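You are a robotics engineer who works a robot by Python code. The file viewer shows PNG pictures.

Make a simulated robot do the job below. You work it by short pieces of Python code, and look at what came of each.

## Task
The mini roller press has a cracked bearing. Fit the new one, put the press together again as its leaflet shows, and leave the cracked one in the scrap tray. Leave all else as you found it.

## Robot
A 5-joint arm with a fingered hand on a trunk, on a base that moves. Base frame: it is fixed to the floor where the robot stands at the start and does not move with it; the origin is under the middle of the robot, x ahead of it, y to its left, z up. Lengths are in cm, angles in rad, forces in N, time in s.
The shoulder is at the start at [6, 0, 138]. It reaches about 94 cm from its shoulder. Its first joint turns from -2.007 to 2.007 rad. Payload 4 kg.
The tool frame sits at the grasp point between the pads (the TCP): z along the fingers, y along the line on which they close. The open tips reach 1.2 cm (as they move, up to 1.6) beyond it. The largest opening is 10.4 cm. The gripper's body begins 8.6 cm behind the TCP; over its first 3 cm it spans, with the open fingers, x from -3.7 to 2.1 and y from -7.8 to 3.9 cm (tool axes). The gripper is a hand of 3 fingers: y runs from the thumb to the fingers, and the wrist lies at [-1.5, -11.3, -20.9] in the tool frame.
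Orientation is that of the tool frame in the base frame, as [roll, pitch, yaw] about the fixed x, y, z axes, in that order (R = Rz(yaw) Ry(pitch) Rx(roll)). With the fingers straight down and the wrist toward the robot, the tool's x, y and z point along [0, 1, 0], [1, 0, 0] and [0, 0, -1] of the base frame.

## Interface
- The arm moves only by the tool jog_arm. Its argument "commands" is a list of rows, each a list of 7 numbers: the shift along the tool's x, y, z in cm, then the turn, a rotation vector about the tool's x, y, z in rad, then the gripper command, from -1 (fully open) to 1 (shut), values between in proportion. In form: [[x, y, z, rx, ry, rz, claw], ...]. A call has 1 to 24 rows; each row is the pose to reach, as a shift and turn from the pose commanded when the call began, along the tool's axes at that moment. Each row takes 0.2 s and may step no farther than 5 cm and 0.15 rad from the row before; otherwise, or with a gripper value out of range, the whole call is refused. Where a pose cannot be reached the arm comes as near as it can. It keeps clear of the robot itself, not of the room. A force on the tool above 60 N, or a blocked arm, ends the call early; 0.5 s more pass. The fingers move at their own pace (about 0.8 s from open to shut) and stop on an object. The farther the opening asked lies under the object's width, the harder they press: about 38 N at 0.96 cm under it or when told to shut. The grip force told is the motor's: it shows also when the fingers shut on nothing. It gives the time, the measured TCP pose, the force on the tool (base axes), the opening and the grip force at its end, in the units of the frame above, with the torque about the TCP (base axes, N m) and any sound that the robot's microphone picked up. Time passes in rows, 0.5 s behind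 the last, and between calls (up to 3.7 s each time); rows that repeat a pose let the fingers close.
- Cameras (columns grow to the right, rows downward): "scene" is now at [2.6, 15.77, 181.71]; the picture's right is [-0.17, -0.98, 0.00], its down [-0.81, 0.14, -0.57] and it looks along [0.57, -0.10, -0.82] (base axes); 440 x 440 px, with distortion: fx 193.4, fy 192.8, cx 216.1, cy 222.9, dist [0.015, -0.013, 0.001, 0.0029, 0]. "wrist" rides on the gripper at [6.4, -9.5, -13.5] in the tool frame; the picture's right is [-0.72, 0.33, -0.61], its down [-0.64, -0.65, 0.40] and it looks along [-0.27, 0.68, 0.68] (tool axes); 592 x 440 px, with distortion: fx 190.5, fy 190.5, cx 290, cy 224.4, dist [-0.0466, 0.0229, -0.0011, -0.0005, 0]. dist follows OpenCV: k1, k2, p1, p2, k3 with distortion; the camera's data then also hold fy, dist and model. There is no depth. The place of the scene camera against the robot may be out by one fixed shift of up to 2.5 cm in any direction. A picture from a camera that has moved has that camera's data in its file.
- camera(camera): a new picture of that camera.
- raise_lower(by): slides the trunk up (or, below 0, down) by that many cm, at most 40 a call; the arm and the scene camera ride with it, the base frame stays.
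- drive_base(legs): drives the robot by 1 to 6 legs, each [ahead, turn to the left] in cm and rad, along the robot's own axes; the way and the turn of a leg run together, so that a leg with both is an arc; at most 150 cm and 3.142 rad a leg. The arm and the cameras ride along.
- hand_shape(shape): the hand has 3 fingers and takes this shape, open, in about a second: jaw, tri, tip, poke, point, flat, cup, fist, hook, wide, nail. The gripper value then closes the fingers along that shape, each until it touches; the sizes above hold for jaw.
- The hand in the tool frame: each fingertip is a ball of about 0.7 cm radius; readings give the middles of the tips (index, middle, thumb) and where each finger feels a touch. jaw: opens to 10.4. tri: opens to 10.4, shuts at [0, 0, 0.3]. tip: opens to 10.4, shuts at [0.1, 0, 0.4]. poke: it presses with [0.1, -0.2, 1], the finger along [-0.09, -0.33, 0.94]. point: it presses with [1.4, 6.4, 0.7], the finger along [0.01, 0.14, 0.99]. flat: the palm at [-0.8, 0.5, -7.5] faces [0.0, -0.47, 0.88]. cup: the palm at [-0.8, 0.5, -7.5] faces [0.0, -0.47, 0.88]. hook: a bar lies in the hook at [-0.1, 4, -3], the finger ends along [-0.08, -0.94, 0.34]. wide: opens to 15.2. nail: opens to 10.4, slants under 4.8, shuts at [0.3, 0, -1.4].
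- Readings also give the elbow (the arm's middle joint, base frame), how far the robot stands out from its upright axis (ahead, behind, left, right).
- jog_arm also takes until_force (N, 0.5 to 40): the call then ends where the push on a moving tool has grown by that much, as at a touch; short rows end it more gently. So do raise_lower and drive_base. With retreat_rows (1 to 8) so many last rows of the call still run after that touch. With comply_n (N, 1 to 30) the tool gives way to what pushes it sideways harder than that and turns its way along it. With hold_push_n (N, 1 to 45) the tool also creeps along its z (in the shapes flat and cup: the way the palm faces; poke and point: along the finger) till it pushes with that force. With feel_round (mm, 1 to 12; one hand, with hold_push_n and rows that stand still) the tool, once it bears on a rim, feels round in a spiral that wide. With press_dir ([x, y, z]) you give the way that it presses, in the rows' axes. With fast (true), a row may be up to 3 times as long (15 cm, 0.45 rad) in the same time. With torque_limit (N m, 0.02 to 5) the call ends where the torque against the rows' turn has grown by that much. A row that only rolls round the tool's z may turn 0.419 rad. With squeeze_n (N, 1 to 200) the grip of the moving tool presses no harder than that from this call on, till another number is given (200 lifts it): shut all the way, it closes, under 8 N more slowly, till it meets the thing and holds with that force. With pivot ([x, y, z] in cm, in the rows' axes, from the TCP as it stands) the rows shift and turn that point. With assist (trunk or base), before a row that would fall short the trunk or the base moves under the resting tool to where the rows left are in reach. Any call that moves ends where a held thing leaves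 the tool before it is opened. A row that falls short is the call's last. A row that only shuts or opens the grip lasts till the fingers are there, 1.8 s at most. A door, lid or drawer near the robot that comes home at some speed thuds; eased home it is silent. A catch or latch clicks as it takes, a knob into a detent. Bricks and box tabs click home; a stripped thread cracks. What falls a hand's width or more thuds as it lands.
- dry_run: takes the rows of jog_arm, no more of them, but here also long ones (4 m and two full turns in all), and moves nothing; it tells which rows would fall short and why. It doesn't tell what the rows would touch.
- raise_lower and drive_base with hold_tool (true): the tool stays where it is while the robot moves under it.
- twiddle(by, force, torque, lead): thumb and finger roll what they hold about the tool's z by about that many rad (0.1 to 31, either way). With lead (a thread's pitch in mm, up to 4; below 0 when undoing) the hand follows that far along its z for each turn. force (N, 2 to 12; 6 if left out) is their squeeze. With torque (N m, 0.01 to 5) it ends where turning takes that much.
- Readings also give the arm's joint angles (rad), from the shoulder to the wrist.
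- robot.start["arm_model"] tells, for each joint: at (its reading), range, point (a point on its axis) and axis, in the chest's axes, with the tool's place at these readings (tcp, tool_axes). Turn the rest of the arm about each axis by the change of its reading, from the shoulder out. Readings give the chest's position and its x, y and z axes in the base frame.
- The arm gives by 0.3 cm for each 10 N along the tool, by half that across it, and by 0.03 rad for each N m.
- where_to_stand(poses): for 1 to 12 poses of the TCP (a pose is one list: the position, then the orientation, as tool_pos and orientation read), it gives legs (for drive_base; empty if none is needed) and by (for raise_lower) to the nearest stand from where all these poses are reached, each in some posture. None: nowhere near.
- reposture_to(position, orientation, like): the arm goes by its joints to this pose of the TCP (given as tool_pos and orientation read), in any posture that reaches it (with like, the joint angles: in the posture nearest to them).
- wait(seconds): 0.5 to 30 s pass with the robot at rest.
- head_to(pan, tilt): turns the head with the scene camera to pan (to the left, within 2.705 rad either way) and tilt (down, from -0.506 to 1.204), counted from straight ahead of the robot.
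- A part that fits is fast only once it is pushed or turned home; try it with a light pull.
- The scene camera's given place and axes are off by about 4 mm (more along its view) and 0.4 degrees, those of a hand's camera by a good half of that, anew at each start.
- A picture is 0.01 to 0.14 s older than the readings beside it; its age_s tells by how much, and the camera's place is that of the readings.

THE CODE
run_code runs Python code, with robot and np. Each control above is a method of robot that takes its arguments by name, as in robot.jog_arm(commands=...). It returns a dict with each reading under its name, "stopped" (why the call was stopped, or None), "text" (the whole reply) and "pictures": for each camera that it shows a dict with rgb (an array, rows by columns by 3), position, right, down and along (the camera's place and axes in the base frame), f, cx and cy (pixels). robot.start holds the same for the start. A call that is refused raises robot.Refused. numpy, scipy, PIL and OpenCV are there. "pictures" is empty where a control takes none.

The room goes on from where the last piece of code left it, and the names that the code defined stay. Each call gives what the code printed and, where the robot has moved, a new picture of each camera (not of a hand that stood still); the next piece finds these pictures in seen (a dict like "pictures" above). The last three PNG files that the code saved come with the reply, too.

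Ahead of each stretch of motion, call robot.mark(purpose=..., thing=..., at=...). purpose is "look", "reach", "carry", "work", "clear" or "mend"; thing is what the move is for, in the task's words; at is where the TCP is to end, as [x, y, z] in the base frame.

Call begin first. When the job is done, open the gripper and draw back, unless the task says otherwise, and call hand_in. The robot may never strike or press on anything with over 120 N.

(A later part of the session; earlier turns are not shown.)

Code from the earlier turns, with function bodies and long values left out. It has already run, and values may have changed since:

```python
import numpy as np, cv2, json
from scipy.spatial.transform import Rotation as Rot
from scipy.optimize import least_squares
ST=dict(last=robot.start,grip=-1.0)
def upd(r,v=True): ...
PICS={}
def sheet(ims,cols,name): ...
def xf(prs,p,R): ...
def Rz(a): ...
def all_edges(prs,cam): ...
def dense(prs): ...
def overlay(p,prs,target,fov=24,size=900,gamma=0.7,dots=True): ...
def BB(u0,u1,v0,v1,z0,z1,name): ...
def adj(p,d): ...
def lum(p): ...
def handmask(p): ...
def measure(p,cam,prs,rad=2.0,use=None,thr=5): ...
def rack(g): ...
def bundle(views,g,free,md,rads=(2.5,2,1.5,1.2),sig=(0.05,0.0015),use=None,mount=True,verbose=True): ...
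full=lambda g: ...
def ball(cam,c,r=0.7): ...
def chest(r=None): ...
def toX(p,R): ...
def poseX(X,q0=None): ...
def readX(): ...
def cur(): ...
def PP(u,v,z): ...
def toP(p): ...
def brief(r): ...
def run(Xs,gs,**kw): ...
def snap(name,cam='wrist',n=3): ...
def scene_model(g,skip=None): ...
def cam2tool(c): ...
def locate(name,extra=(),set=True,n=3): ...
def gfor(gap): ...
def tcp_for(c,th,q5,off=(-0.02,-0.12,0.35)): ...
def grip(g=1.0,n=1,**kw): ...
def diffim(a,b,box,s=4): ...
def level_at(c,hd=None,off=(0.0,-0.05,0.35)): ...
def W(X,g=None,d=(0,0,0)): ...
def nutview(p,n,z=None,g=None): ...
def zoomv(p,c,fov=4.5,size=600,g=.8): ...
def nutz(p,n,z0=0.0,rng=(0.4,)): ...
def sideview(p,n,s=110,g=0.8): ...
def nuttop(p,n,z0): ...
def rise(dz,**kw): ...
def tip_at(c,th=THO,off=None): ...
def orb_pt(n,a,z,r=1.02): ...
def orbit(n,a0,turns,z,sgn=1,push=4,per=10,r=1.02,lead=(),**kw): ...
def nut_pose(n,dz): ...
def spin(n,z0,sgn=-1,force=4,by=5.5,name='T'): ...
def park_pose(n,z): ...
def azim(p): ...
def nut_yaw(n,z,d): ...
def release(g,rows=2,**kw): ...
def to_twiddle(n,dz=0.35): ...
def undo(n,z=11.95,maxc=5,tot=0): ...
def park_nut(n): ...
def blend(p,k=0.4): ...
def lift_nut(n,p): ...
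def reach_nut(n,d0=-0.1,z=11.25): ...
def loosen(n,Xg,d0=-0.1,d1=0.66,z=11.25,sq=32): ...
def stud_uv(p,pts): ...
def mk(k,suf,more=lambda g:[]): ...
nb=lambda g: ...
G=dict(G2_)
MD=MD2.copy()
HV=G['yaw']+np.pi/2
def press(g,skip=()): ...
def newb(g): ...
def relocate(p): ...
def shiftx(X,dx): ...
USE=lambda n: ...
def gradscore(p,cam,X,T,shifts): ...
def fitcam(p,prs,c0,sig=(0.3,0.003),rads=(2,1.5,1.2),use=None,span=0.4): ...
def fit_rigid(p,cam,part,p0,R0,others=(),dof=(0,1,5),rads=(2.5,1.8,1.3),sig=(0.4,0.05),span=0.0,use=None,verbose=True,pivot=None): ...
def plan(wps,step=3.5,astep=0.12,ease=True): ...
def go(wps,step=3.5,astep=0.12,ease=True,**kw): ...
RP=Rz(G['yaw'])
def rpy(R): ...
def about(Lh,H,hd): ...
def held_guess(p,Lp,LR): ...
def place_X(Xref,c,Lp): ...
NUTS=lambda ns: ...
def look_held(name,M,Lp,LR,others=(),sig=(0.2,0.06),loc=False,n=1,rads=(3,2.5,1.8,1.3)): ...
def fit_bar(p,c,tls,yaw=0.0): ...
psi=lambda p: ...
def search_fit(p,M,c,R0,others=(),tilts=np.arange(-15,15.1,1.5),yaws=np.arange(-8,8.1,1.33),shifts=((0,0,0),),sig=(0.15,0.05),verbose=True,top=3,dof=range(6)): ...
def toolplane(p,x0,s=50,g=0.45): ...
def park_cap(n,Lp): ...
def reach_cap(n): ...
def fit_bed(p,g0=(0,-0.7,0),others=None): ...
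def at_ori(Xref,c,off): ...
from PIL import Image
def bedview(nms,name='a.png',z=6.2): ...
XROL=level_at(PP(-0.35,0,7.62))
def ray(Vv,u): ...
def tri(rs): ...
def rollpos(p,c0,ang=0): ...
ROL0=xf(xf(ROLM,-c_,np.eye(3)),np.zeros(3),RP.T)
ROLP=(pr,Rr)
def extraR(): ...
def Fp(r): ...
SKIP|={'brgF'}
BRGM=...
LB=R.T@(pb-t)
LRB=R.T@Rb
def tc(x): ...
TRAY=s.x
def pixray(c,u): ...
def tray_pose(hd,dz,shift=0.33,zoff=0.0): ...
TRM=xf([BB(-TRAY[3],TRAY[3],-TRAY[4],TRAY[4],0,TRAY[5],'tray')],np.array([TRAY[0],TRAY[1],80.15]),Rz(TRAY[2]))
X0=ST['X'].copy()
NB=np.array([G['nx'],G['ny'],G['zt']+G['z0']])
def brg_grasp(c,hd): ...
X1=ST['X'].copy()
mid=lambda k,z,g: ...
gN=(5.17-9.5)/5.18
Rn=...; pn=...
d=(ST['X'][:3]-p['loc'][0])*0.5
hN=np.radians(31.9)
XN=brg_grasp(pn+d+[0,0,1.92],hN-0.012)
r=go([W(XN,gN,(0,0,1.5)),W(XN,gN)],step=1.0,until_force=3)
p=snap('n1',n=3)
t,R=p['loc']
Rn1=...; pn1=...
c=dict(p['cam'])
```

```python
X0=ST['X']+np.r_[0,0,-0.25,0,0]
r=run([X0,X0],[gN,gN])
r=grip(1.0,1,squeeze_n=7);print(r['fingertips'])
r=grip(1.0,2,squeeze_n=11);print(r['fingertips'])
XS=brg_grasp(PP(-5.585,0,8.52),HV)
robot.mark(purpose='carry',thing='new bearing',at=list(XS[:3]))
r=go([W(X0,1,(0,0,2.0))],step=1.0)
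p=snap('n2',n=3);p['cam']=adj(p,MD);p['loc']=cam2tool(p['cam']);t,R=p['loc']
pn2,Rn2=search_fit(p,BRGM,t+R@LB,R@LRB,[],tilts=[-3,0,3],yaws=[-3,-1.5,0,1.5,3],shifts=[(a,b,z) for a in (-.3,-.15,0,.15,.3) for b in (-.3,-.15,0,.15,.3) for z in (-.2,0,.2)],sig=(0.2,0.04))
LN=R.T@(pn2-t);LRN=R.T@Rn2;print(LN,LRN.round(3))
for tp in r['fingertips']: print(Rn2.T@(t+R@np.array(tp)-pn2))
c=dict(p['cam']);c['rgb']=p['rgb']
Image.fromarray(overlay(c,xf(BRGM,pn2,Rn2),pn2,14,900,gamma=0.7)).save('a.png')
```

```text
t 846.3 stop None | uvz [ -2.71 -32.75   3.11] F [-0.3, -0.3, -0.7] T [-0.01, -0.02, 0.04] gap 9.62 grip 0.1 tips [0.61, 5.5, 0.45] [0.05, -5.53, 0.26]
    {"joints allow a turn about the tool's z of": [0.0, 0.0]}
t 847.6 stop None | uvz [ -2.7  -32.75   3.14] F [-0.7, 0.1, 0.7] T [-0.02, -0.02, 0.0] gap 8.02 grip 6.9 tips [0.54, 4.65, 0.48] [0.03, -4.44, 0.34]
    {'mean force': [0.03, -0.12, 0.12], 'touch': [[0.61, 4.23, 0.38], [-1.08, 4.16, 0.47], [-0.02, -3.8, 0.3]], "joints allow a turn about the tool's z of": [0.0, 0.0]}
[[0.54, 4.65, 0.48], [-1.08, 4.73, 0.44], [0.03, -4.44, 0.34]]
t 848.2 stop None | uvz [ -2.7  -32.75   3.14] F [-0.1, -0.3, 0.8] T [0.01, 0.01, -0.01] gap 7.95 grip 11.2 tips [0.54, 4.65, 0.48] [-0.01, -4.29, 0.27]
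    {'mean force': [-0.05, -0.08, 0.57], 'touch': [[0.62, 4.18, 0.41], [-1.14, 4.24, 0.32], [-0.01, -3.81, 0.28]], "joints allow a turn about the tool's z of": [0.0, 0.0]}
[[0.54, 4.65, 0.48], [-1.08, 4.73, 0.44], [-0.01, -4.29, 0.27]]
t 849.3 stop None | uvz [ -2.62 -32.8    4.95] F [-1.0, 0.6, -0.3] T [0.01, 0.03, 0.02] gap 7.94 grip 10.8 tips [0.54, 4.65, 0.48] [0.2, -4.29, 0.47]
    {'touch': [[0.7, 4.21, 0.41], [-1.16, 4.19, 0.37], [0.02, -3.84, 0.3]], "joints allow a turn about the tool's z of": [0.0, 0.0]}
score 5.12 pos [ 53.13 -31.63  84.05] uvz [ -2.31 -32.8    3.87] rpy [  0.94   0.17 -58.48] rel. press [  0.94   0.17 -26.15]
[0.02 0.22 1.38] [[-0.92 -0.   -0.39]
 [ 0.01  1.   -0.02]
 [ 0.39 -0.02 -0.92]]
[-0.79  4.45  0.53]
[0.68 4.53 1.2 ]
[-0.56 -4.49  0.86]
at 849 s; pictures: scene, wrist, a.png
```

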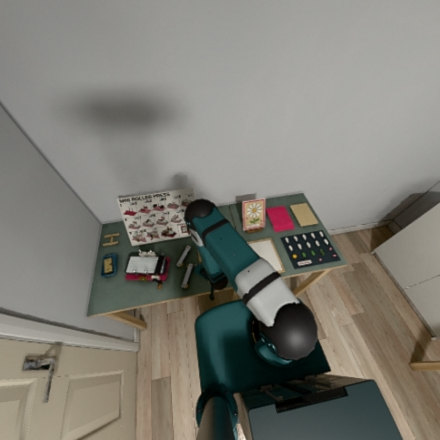

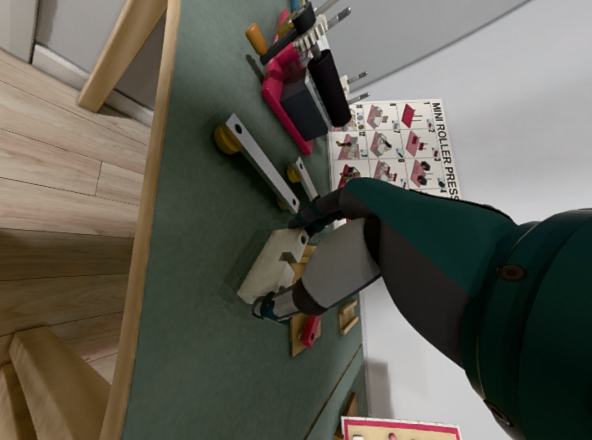

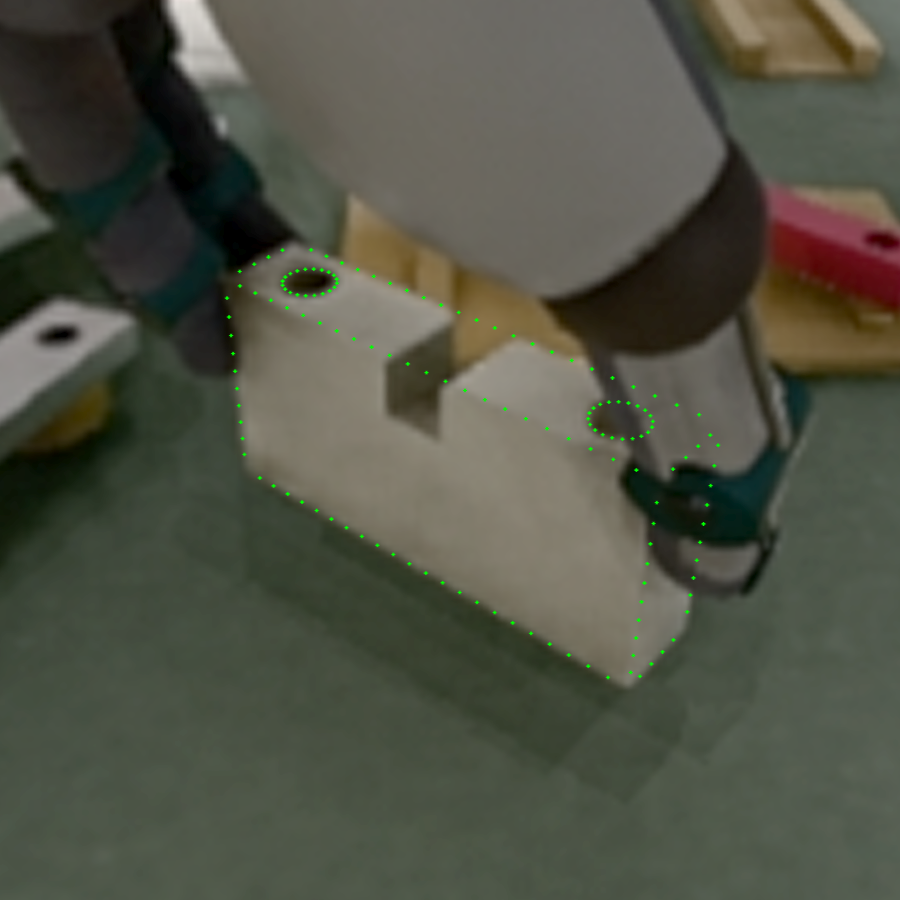

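```python
def hold_to(c,Rt,Lp,LR,X0,w=(1,1,3),Lc=(0,0,0)):
    """state that puts the held part's point Lc at c with its axes nearest Rt (weights about Rt's axes)"""
    L=Lp+LR@np.array(Lc,float)
    def st(x): return np.r_[tcp_for(c,x[0],x[1],L),x[0],x[1]]
    def f(x): return Rot.from_matrix(Rt.T@poseX(st(x))[1]@LR).as_rotvec()*w
    s=least_squares(f,X0[3:],diff_step=1e-4);return st(s.x),np.degrees(s.fun/w)
XH,e=hold_to(PP(-5.585,0,12.65),RP,LN,LRN,XS,Lc=(0,0,-1.92));print(XH,toP(XH[:3]),e)
X1=ST['X'].copy()
mid=lambda k,z:(np.r_[(X1[:2]+(XH[:2]-X1[:2])*k),z],X1[3]+(XH[3]-X1[3])*k,X1[4]+(XH[4]-X1[4])*k,1)
r=go([mid(0.1,90),mid(0.4,96),mid(0.75,98),mid(0.95,97.3),W(XH,1)],step=3.0)
r=grip(1,2)
def look_brg(name,Lp,LR):
    p=locate(name,extraR(),set=False);t,R=p['loc']
    pb,Rb=search_fit(p,BRGM,t+R@Lp,R@LR,scene_model(G),tilts=[-2,0,2],yaws=[-1.5,0,1.5],shifts=[(a,b,z) for a in (-.15,0,.15) for b in (-.15,0,.15) for z in (-.15,0,.15)],sig=(0.15,0.03))
    for s_ in (-1,1): print('hole',s_,toP(pb+Rb@np.array([0,s_*G['sv'],-1.92]))-[-G['su'],s_*G['sv'],0])
    c=dict(p['cam']);c['rgb']=p['rgb']
    Image.fromarray(overlay(c,scene_model(G)+xf(BRGM,pb,Rb),pb-[0,0,2],14,1000,gamma=0.8)).save('a.png')
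    return p,pb,Rb,R.T@(pb-t),R.T@Rb
pp,pb,Rb,L1,LR1=look_brg('n3',LN,LRN);print(L1,LN)
```

```text
[67.4  -2.11 96.04  2.42 -0.59] [-6.03 -0.23 15.86] [0.68 1.38 0.13]
t 852.6 stop None | uvz [-6.   -0.31 15.86] F [-0.2, -0.2, -0.4] T [0.02, 0.0, 0.02] gap 7.94 grip 10.8 tips [0.49, 4.72, 0.51] [0.01, -4.29, 0.38]
    {'touch': [[0.55, 4.21, 0.37], [-1.13, 4.18, 0.39], [-0.01, -3.8, 0.28]], "joints allow a turn about the tool's z of": [0.0, 0.0]}
t 853.1 stop None | uvz [-6.05 -0.3  15.9 ] F [-0.2, -0.8, -0.8] T [0.0, 0.0, -0.04] gap 7.94 grip 11.1 tips [0.49, 4.72, 0.51] [0.01, -4.29, 0.38]
    {'mean force': [0.23, 0.14, -0.09], 'touch': [[0.57, 4.2, 0.3], [-1.06, 4.12, 0.46], [0.06, -3.8, 0.4]], "joints allow a turn about the tool's z of": [0.0, 0.0]}
locate n 384 med 0.27 uvz [-6.11 -0.23 15.81] vs plan [-0.09  0.03 -0.05] [0.54 2.66] vs reading [-0.06  0.07 -0.09] cam corr [-0.01 -0.02 -0.1 ] [ 0.49 -0.76  1.85]
score 4.52 pos [67.87 -2.17 94.71] uvz [-5.6  -0.02 14.53] rpy [ -0.2    0.58 -31.97] rel. press [-0.2   0.58  0.35]
hole -1 [-0.01 -0.03 12.62]
hole 1 [-0.05 -0.03 12.6 ]
[-0.01  0.22  1.38] [0.02 0.22 1.38]
at 853 s; pictures: scene, wrist, a.png
```

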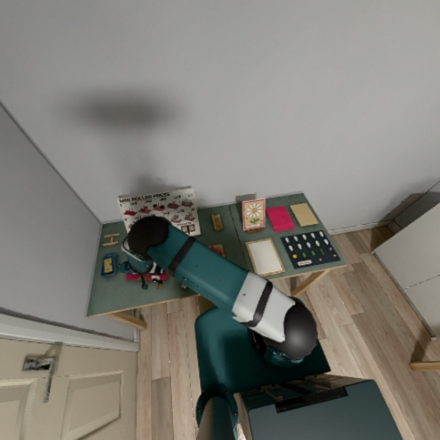

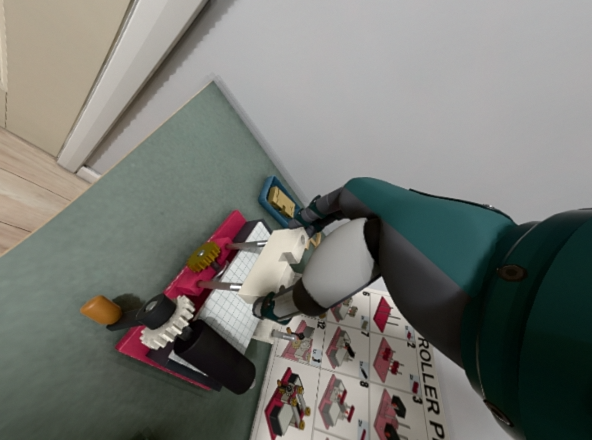

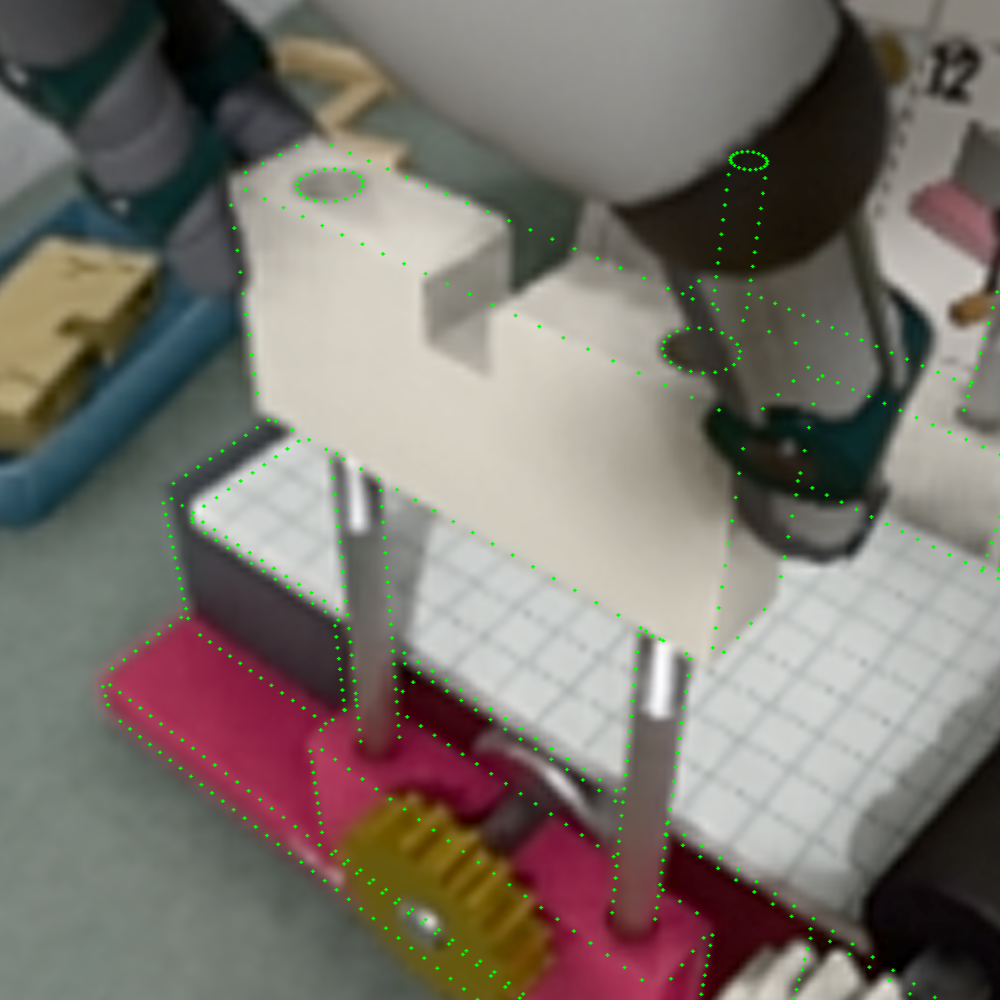

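```python
X0=ST['X']+np.r_[RP@np.array([0.06,0.05,0]),0,0]
Xs=[X0+np.r_[0,0,-d,0,0] for d in (0.2,0.4,0.6,0.8,1.0,1.25,1.55,1.9,1.9,1.9,1.9)]
r=run(Xs,[1]*len(Xs),until_force=3.5);print(Fp(r))
pp,pb,Rb,L1,LR1=look_brg('n4',LN,LRN);print(L1,LN)
```

```text
t 855.5 stop None | uvz [-6.   -0.23 14.  ] F [0.9, -0.4, 0.1] T [-0.03, 0.0, 0.01] gap 7.94 grip 10.7 tips [0.6, 4.68, 0.52] [-0.05, -4.39, 0.26]
    {'mean force': [-0.04, 0.18, -0.52], 'touch': [[0.63, 4.25, 0.41], [-1.14, 4.17, 0.41], [-0.06, -3.8, 0.33]], "joints allow a turn about the tool's z of": [0.0, 0.0]}
[-0.13  0.13 -0.52]
locate n 362 med 0.27 uvz [-6.1  -0.1  14.03] vs plan [-0.14  0.1   0.07] [0.57 2.81] vs reading [-0.1   0.13  0.03] cam corr [-0.15 -0.1   0.02] [1.01 1.   2.13]
score 4.62 pos [67.97 -2.1  92.93] uvz [-5.55  0.09 12.75] rpy [ -0.35  -0.36 -31.71] rel. press [-0.35 -0.36  0.61]
hole -1 [ 0.07  0.08 10.85]
hole 1 [ 0.01  0.08 10.81]
[-0.04  0.21  1.39] [0.02 0.22 1.38]
at 856 s; pictures: scene, wrist, a.png
```

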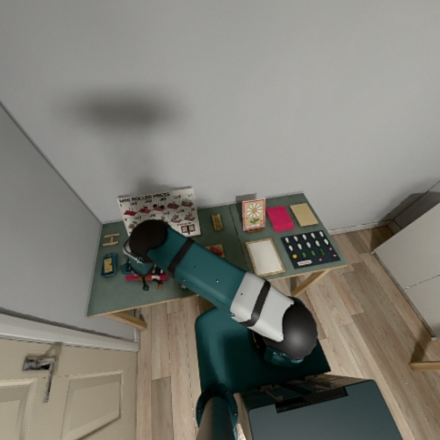

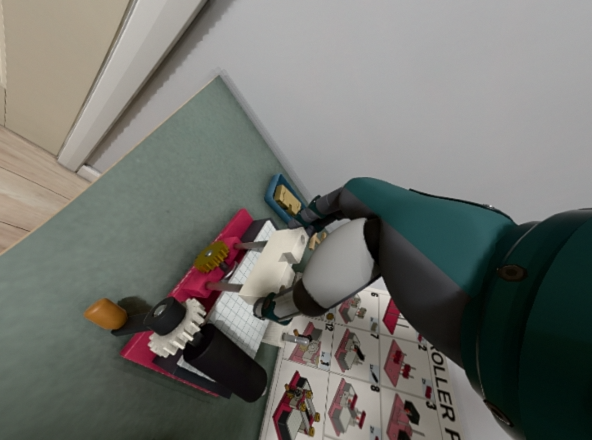

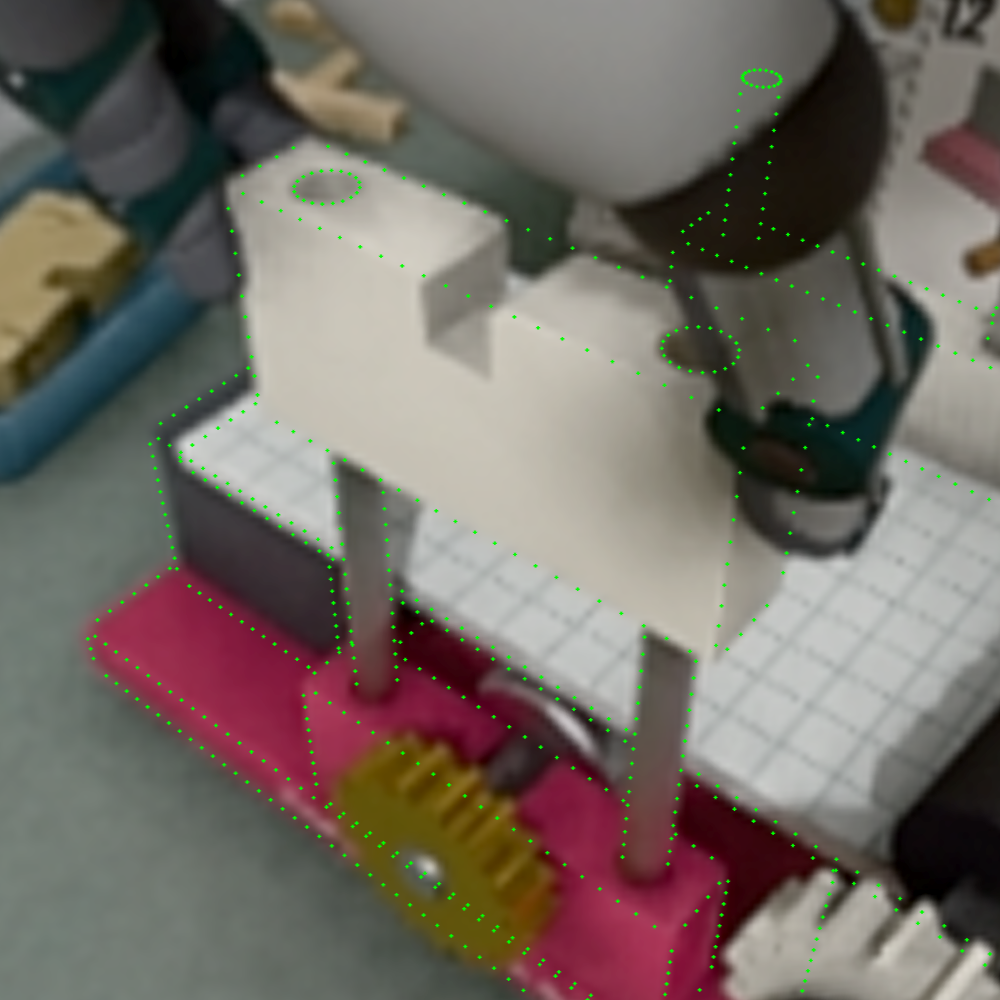

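```python
X0=ST['X'].copy()
Xs=[X0+np.r_[0,0,-d,0,0] for d in (0.4,0.9,1.4,1.9,2.4,2.9,3.4,3.9,4.4,4.9,5.3,5.6,5.85,6.05,6.2,6.35,6.5,6.65)]
r=run(Xs,[1]*len(Xs),until_force=5);print(Fp(r))
pp,pb,Rb,L1,LR1=look_brg('n5',LN,LRN);print(L1,LN)
```

```text
t 860.0 stop stopped in row 18: the force on the tool changed by as much as was asked; the commanded pose now lies on the row's line, as far along as the tool got | uvz [-5.93 -0.21  7.74] F [1.1, -1.4, 2.1] T [-0.01, -0.04, 0.02] gap 7.75 grip 10.9 tips [0.48, 4.55, 0.43] [0.02, -4.41, 0.34]
    {'touch': [[0.45, 4.15, 0.38], [-1.09, 4.15, 0.33], [-0.06, -3.88, 0.28]], "joints allow a turn about the tool's z of": [0.0, 0.0], 'stopped in row 18': "the force on the tool changed by as much as was asked; the commanded pose now lies on the row's line, as far along as the tool got"}
[ 1.68 -0.59  2.1 ]
locate n 312 med 0.31 uvz [-6.12 -0.15  7.67] vs plan [-0.19  0.06 -0.07] [5.57 2.3 ] vs reading [-0.19  0.06 -0.07] cam corr [ 0.04 -0.19  0.06] [-2.41 -4.   -0.98]
score 4.81 pos [67.89 -2.17 86.69] uvz [-5.59 -0.01  6.51] rpy [  0.24   0.31 -31.56] rel. press [0.24 0.31 0.76]
hole -1 [ 0.03 -0.01  4.58]
hole 1 [-0.05 -0.01  4.6 ]
[-0.07  0.15  1.27] [0.02 0.22 1.38]
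at 860 s; pictures: scene, wrist, a.png
```

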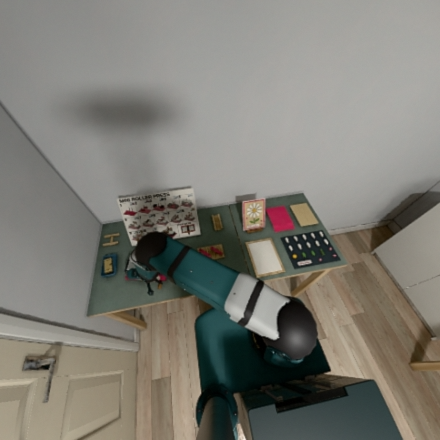

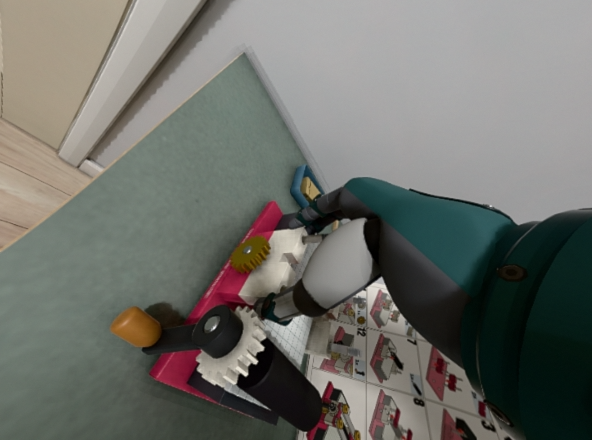

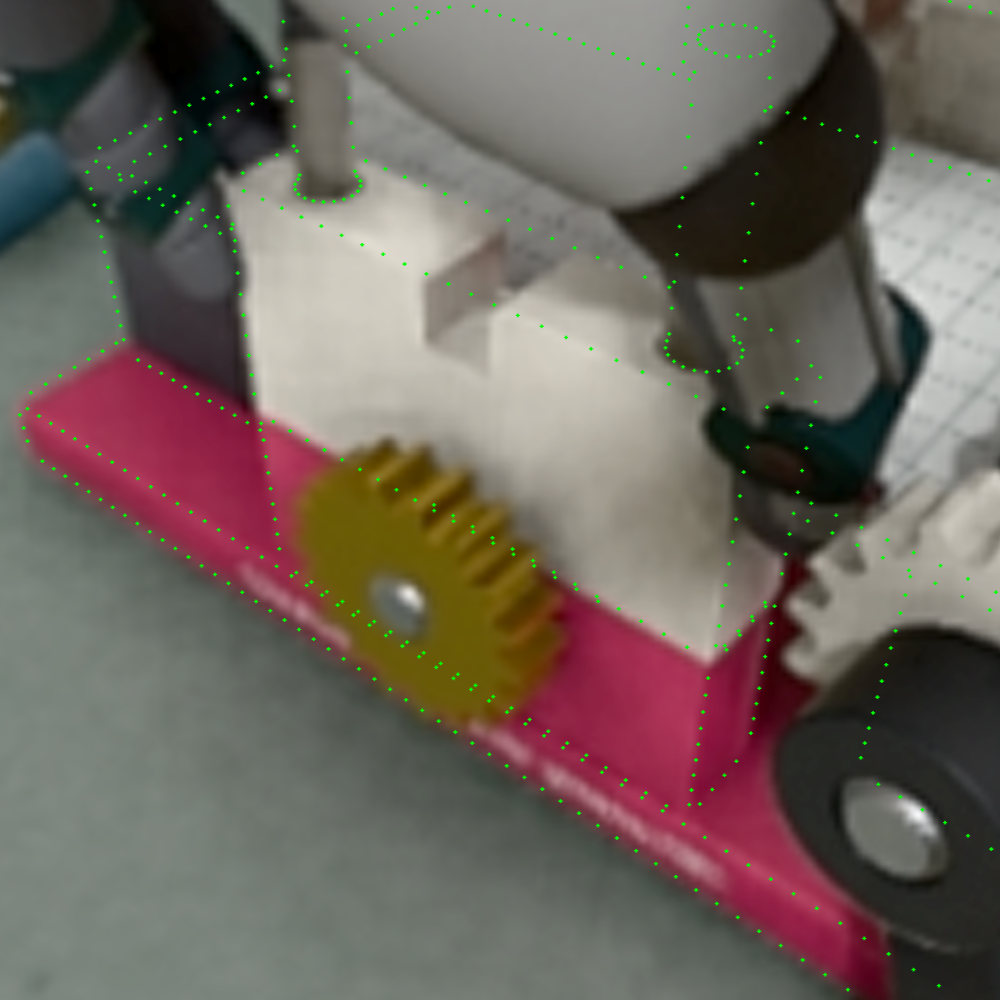

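```python
SKIP-={'brgF'}
def fit_rol(p,c0,R0,span=0.45):
    return search_fit(p,ROL0,c0,R0,scene_model(G),tilts=[0],yaws=np.arange(-3,3.1,1.5),shifts=[(a,b,0) for a in (-.15,0,.15) for b in np.arange(-span,span+.01,.15)],sig=(0.2,0.03))
for nm in ('b1','b3','n3','n4','n5'): rp=fit_rol(PICS[nm],*ROLP)
ims=[]
for nm in ('b1','n5'):
    p=PICS[nm];c=dict(p['cam']);c['rgb']=p['rgb']
    ims.append(overlay(c,xf(ROL0,*rp),PP(-7,-7,6.5),14,600,gamma=0.8))
sheet(ims,2,'a.png')
```

```text
score 5.84 pos [ 67.89 -11.77  88.03] uvz [-0.45 -8.13  7.85] rpy [  0.     0.1  -36.46] rel. press [ 0.    0.1  -4.13]
score 6.10 pos [ 67.97 -11.82  87.94] uvz [-0.36 -8.12  7.76] rpy [  0.01  -0.17 -36.52] rel. press [ 0.01 -0.17 -4.2 ]
score 6.10 pos [ 68.   -11.83  87.88] uvz [-0.32 -8.12  7.7 ] rpy [  0.01  -0.26 -36.5 ] rel. press [ 0.01 -0.26 -4.18]
score 5.91 pos [ 67.99 -11.83  87.92] uvz [-0.33 -8.12  7.74] rpy [  0.03  -0.29 -36.49] rel. press [ 0.03 -0.29 -4.16]
score 6.00 pos [ 67.9  -11.78  88.02] uvz [-0.44 -8.14  7.84] rpy [  0.01   0.11 -36.59] rel. press [ 0.01  0.11 -4.27]
at 860 s; pictures: a.png
```

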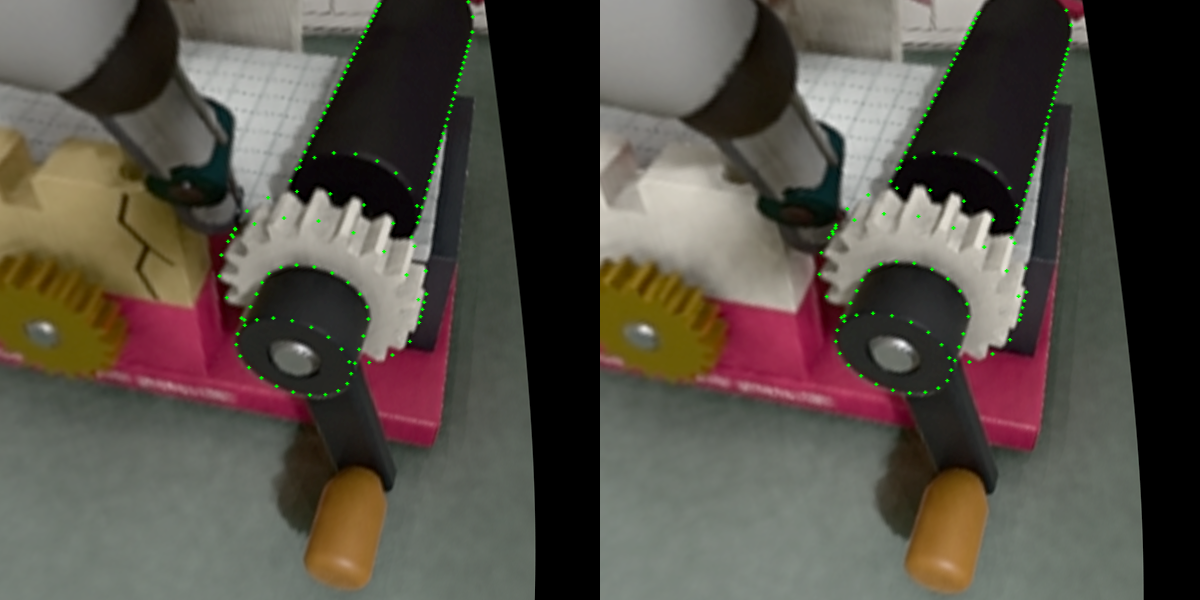

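```python
blend(pp,0.5);ROLP=rp
X0=ST['X'].copy();go_=-0.72
robot.mark(purpose='clear',thing='new bearing',at=list(X0[:3]+[0,0,6]))
X1=X0+np.r_[RP@np.array([0.15,0.2,0.05]),0,0]
r=run([X0,X0,(X0+X1)/2,X1],[go_]*4);print(r['fingertips'])
XR2=np.r_[PP(-0.42-0.51+0.0,-8.10+0.05,7.80+0.05),XROL[3],XROL[4]]
robot.mark(purpose='reach',thing='upper roller',at=list(XR2[:3]))
r=go([W(X1,go_,(0,0,2.5)),W(X1,go_,RP@np.array([0.1,0,5.2])),W(X1,-0.6,RP@np.array([1.2,-1.0,6.6])),(PP(-2.3,-5.5,14.2),XR2[3],XR2[4],-0.2),W(XR2,0.03,RP@np.array([-0.1,0.2,4.2])),W(XR2,0.03,(0,0,2.2))],step=2.0)
print(r['fingertips'])
pp=locate('r7',extraR(),set=False);rp=fit_rol(pp,*ROLP)
Image.fromarray(pp['rgb']).resize((1184,880),Image.LANCZOS).save('w.png')
t,R=pp['loc']
for tp in r['fingertips']: print(rp[1].T@(t+R@np.array(tp)-rp[0]))
```

```text
t 861.7 stop None | uvz [-5.95  0.07  7.87] F [0.1, 0.7, 0.0] T [-0.02, 0.01, 0.0] gap 8.96 grip 0.1 tips [0.57, 5.24, 0.39] [0.02, -5.23, 0.35]
    {"joints allow a turn about the tool's z of": [0.0, 0.0]}
[[0.57, 5.24, 0.39], [-1.09, 5.19, 0.33], [0.02, -5.23, 0.35]]
t 864.4 stop None | uvz [-1.2  -8.15 10.28] F [0.3, -0.7, 0.2] T [-0.05, -0.05, 0.0] gap 5.01 grip 0.0 tips [0.59, 3.23, 0.4] [0.09, -3.29, 0.27]
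    {"joints allow a turn about the tool's z of": [0.0, 0.0]}
[[0.59, 3.23, 0.4], [-1.15, 3.2, 0.42], [0.09, -3.29, 0.27]]
locate n 326 med 0.26 uvz [-1.2  -7.95 10.26] vs plan [-0.22  0.12  0.17] [1.28 4.1 ] vs reading [ 0.    0.21 -0.02] cam corr [ 0.08 -0.19 -0.08] [-2.1  -0.3   0.91]
score 6.03 pos [ 67.92 -11.85  88.07] uvz [-0.38 -8.18  7.89] rpy [  0.01  -0.64 -36.85] rel. press [ 0.01 -0.64 -4.52]
[-1.2   3.39  1.76]
[0.37 3.38 2.5 ]
[-0.72 -3.12  2.11]
at 864 s; pictures: scene, wrist, w.png
```

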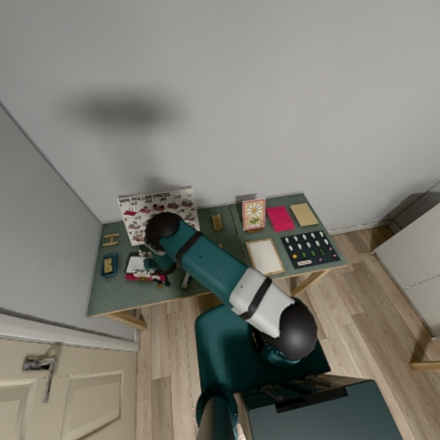

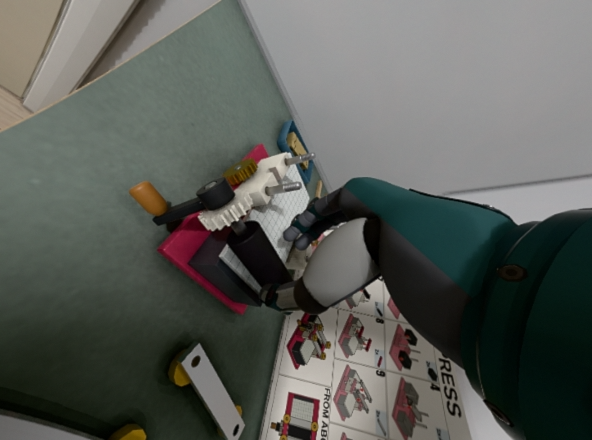

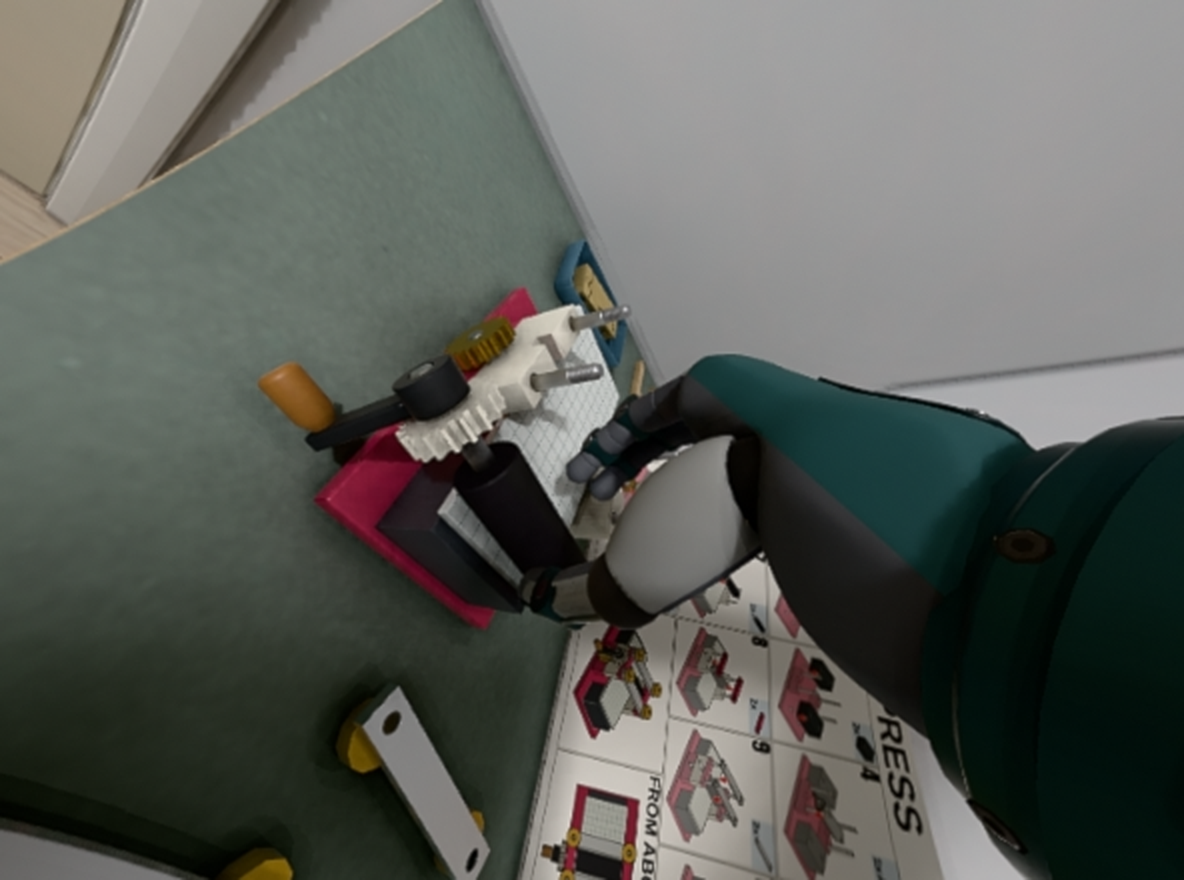

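```python
blend(pp,0.7)
XR2=np.r_[PP(-0.40-0.51,-8.16+0.07,7.82+0.03),XROL[3],XROL[4]]
r=go([W(XR2,0.03,(0,0,1.0)),W(XR2,0.15)],step=0.9,until_force=3)
pp=locate('r8',extraR(),set=False);rp=fit_rol(pp,*ROLP)
t,R=pp['loc']
for tp in r['fingertips']: print(rp[1].T@(t+R@np.array(tp)-rp[0]))
```

```text
t 866.2 stop stopped in row 4: the force on the tool changed by as much as was asked; the commanded pose now lies on the row's line, as far along as the tool got | uvz [-0.76 -8.23  7.62] F [0.6, -0.8, 0.5] T [0.04, -0.01, 0.02] gap 4.44 grip 0.1 tips [0.61, 2.96, 0.36] [0.0, -3.03, 0.26]
    {'touch': [[0.9, 3.1, 1.2], None, None], "joints allow a turn about the tool's z of": [0.0, 0.0], 'stopped in row 4': "the force on the tool changed by as much as was asked; the commanded pose now lies on the row's line, as far along as the tool got"}
locate n 270 med 0.31 uvz [-0.91 -8.27  7.74] vs plan [-0.14 -0.04  0.12] [2.51 2.46] vs reading [-0.14 -0.04  0.12] cam corr [-0.05 -0.05 -0.18] [ 0.   -1.95  1.09]
score 5.31 pos [ 67.83 -11.82  88.14] uvz [-0.47 -8.2   7.96] rpy [  0.     0.28 -35.92] rel. press [ 0.    0.28 -3.59]
[-0.79  2.86 -0.82]
[ 0.8   2.71 -0.05]
[-0.34 -3.13 -0.44]
at 866 s; pictures: scene, wrist
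```

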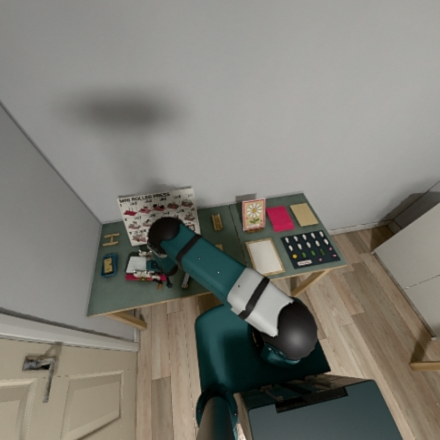

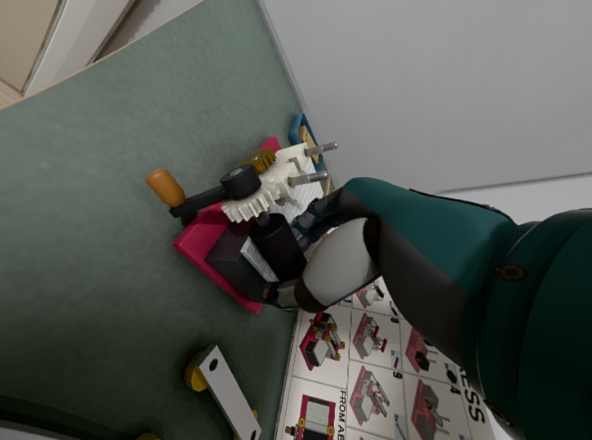

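```python
blend(pp,0.6)
X0=ST['X']+np.r_[RP@np.array([-0.03,0.13,0.2]),0,0]
r=run([X0,X0],[0.15,0.28])
r=grip(1.0,1,squeeze_n=24);r=grip(1.0,2);print(r['fingertips'])
robot.mark(purpose='carry',thing='upper roller',at=list(XROL[:3]))
Dd=XROL[:3]-X0[:3];print(RP.T@Dd)
r=go([W(X0,1,(0,0,1.5)),W(X0,1,RP@np.array([0.1,0.4,4.2])),W(XROL,1,RP@np.array([-0.15,-5.2,5.7])),W(XROL,1,RP@np.array([-0.05,-1.8,5.8])),W(XROL,1,RP@np.array([0,-0.2,5.0])),W(XROL,1,(0,0,3.2)),W(XROL,1,(0,0,1.7))],step=1.6)
r=grip(1,3)
pp=locate('r9',set=False)
rp=search_fit(pp,ROL0,PP(0,0,7.89+1.7),RP,scene_model(G),tilts=[-2,0,2],yaws=np.arange(-3,3.1,1.5),shifts=[(a,b,z) for a in (-.3,-.15,0,.15,.3) for b in (-.3,-.15,0,.15,.3) for z in (-.2,0,.2)],sig=(0.2,0.03))
for u in (-5.585,5.585): print(toP(rp[0]+rp[1]@np.array([u,0,0])))
c=dict(pp['cam']);c['rgb']=pp['rgb']
Image.fromarray(overlay(c,scene_model(G)+xf(ROL0,*rp),PP(-5,0,7.5),15,1000,gamma=0.8)).save('a.png')
```

```text
t 867.2 stop None | uvz [-0.87 -8.17  7.74] F [0.1, -0.4, -0.4] T [-0.01, -0.06, 0.02] gap 3.76 grip 0.0 tips [0.68, 2.57, 0.4] [0.07, -2.71, 0.32]
    {"joints allow a turn about the tool's z of": [0.0, 0.0]}
t 868.1 stop None | uvz [-0.87 -8.18  7.73] F [0.0, -0.9, -1.4] T [0.0, 0.0, 0.01] gap 2.78 grip 23.9 tips [0.62, 1.99, 0.4] [-0.03, -2.19, 0.28]
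    {'mean force': [0.07, 0.16, 0.36], 'touch': [[0.53, 1.44, 0.2], [-1.1, 1.69, 0.35], [0.02, -1.58, 0.23]], "joints allow a turn about the tool's z of": [0.0, 0.0]}
t 868.6 stop None | uvz [-0.87 -8.18  7.7 ] F [-0.5, 0.3, -0.2] T [0.0, 0.02, -0.01] gap 2.51 grip 23.9 tips [0.44, 2.03, 0.46] [0.09, -1.97, 0.29]
    {'mean force': [-0.21, -0.25, -0.37], 'touch': [[0.4, 1.59, 0.18], [-1.06, 1.63, 0.42], [-0.02, -1.41, 0.16]], "joints allow a turn about the tool's z of": [0.0, 0.0]}
[[0.44, 2.03, 0.46], [-1.08, 1.96, 0.32], [0.09, -1.97, 0.29]]
[0.37 8.18 0.04]
t 871.4 stop None | uvz [-0.24  0.03  9.45] F [-1.2, 0.6, -2.9] T [-0.01, 0.0, 0.02] gap 2.46 grip 24.0 tips [0.48, 1.88, 0.39] [0.04, -1.98, 0.28]
    {'touch': [[0.52, 1.59, 0.2], [-1.13, 1.58, 0.47], [0.02, -1.58, 0.2]], "joints allow a turn about the tool's z of": [0.0, 0.0]}
t 872.4 stop None | uvz [-0.27  0.04  9.48] F [-0.1, -0.2, -2.9] T [0.01, 0.01, 0.02] gap 2.46 grip 23.8 tips [0.48, 1.88, 0.39] [0.04, -1.98, 0.28]
    {'mean force': [-0.14, 0.12, -3.24], 'touch': [[0.55, 1.6, 0.21], [-1.09, 1.6, 0.4], [0.05, -1.61, 0.18]], "joints allow a turn about the tool's z of": [0.0, 0.0]}
locate n 271 med 0.42 uvz [-0.49  0.14  9.54] vs plan [-0.02  0.09 -0.06] [-1.52  1.42] vs reading [-0.22  0.1   0.06] cam corr [-0.21 -0.13 -0.12] [-1.1   3.06 -0.63]
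score 5.64 pos [72.58 -5.15 90.01] uvz [-0.02 -0.02  9.83] rpy [  0.    -0.06 -33.05] rel. press [ 0.   -0.06 -0.73]
[-5.61  0.05  9.83]
[ 5.56 -0.1   9.84]
at 874 s; pictures: scene, wrist, a.png
```

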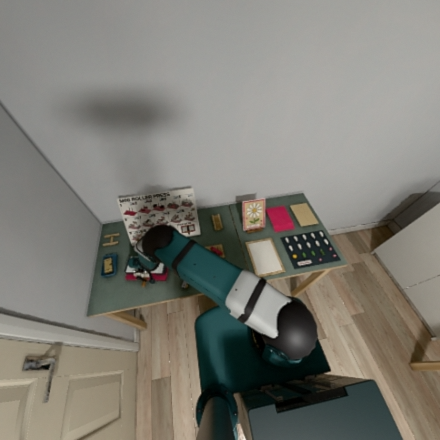

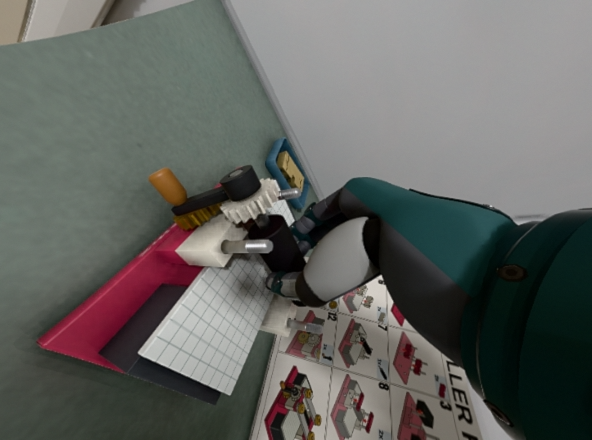

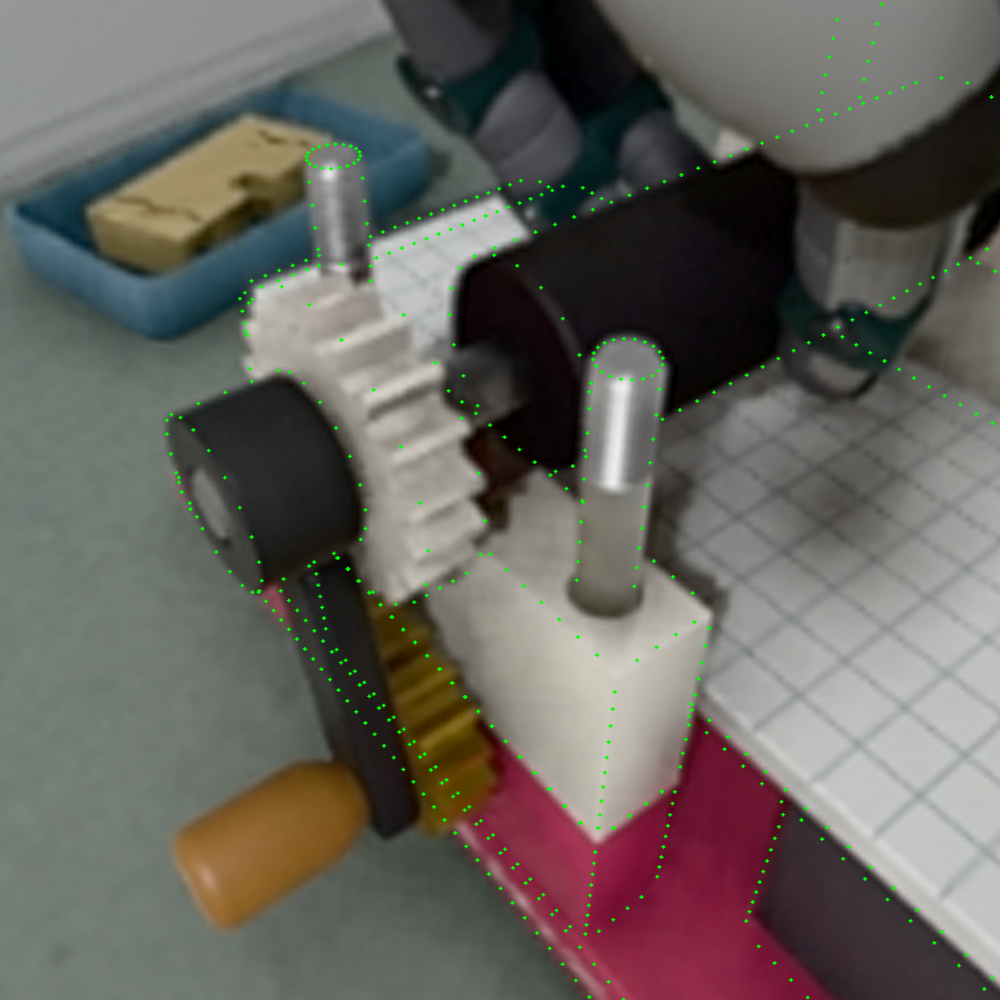

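```python
ref=search_fit(PICS['r2'],ROL0,PP(0,0,7.89+0.65),RP,scene_model(G),tilts=[-2,0,2],yaws=np.arange(-3,3.1,1.5),shifts=[(a,b,z) for a in (-.3,-.15,0,.15,.3) for b in (-.3,-.15,0,.15,.3) for z in (-.2,0,.2)],sig=(0.2,0.03))
X0=ST['X'].copy()
dd=np.clip(toP(ref[0])-toP(rp[0]),-0.06,0.06);dd[2]=0;print(dd)
X0[:3]+=RP@dd
Xs=[X0+np.r_[0,0,-d,0,0] for d in (0.3,0.55,0.8,1.0,1.2,1.4,1.55,1.7,1.85,2.0,2.15,2.3)]
r=run(Xs,[1]*len(Xs),until_force=5.5);print(Fp(r))
pp=locate('r10',set=False)
rp=search_fit(pp,ROL0,PP(0,0,toP(pp['loc'][0])[2]+0.25),RP,scene_model(G),tilts=[-2,0,2],yaws=np.arange(-3,3.1,1.5),shifts=[(a,b,z) for a in (-.3,-.15,0,.15,.3) for b in (-.3,-.15,0,.15,.3) for z in (-.2,0,.2)],sig=(0.2,0.03))
for u in (-5.585,5.585): print(toP(rp[0]+rp[1]@np.array([u,0,0])))
ims=[]
for nm in ('r1','r10'):
    p=PICS[nm];c=dict(p['cam']);c['rgb']=p['rgb'];ims.append(overlay(c,scene_model(G)+xf(ROL0,PP(0,0,7.886),RP),PP(-6,0,7),12,700,gamma=0.8))
sheet(ims,2,'a.png')
```

```text
score 5.40 pos [72.64 -5.13 88.79] uvz [0.02 0.02 8.61] rpy [ -0.     1.21 -32.43] rel. press [-0.    1.21 -0.1 ]
[0.04 0.05 0.  ]
t 881.3 stop stopped in row 12: the force on the tool changed by as much as was asked; the commanded pose now lies on the row's line, as far along as the tool got | uvz [-0.24  0.01  7.95] F [-0.8, 0.4, -1.1] T [0.0, -0.05, -0.04] gap 2.49 grip 24.0 tips [0.64, 1.88, 0.24] [-0.16, -2.08, 0.23]
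    {'touch': [[0.59, 1.48, 0.19], [-1.06, 1.58, 0.32], [-0.03, -1.62, 0.31]], "joints allow a turn about the tool's z of": [0.0, 0.0], 'stopped in row 12': "the force on the tool changed by as much as was asked; the commanded pose now lies on the row's line, as far along as the tool got"}
[-0.89 -0.09 -1.1 ]
locate n 239 med 0.38 uvz [-0.44  0.16  7.75] vs plan [-0.21  0.15 -0.2 ] [-4.84  5.35] vs reading [-0.21  0.15 -0.2 ] cam corr [-0.1   0.04  0.04] [0.82 2.46 1.85]
score 5.12 pos [72.69 -5.13 88.09] uvz [0.05 0.05 7.92] rpy [  0.     0.35 -32.17] rel. press [0.   0.35 0.16]
[-5.53  0.03  7.95]
[5.64 0.06 7.88]
at 883 s; pictures: scene, wrist, a.png
```

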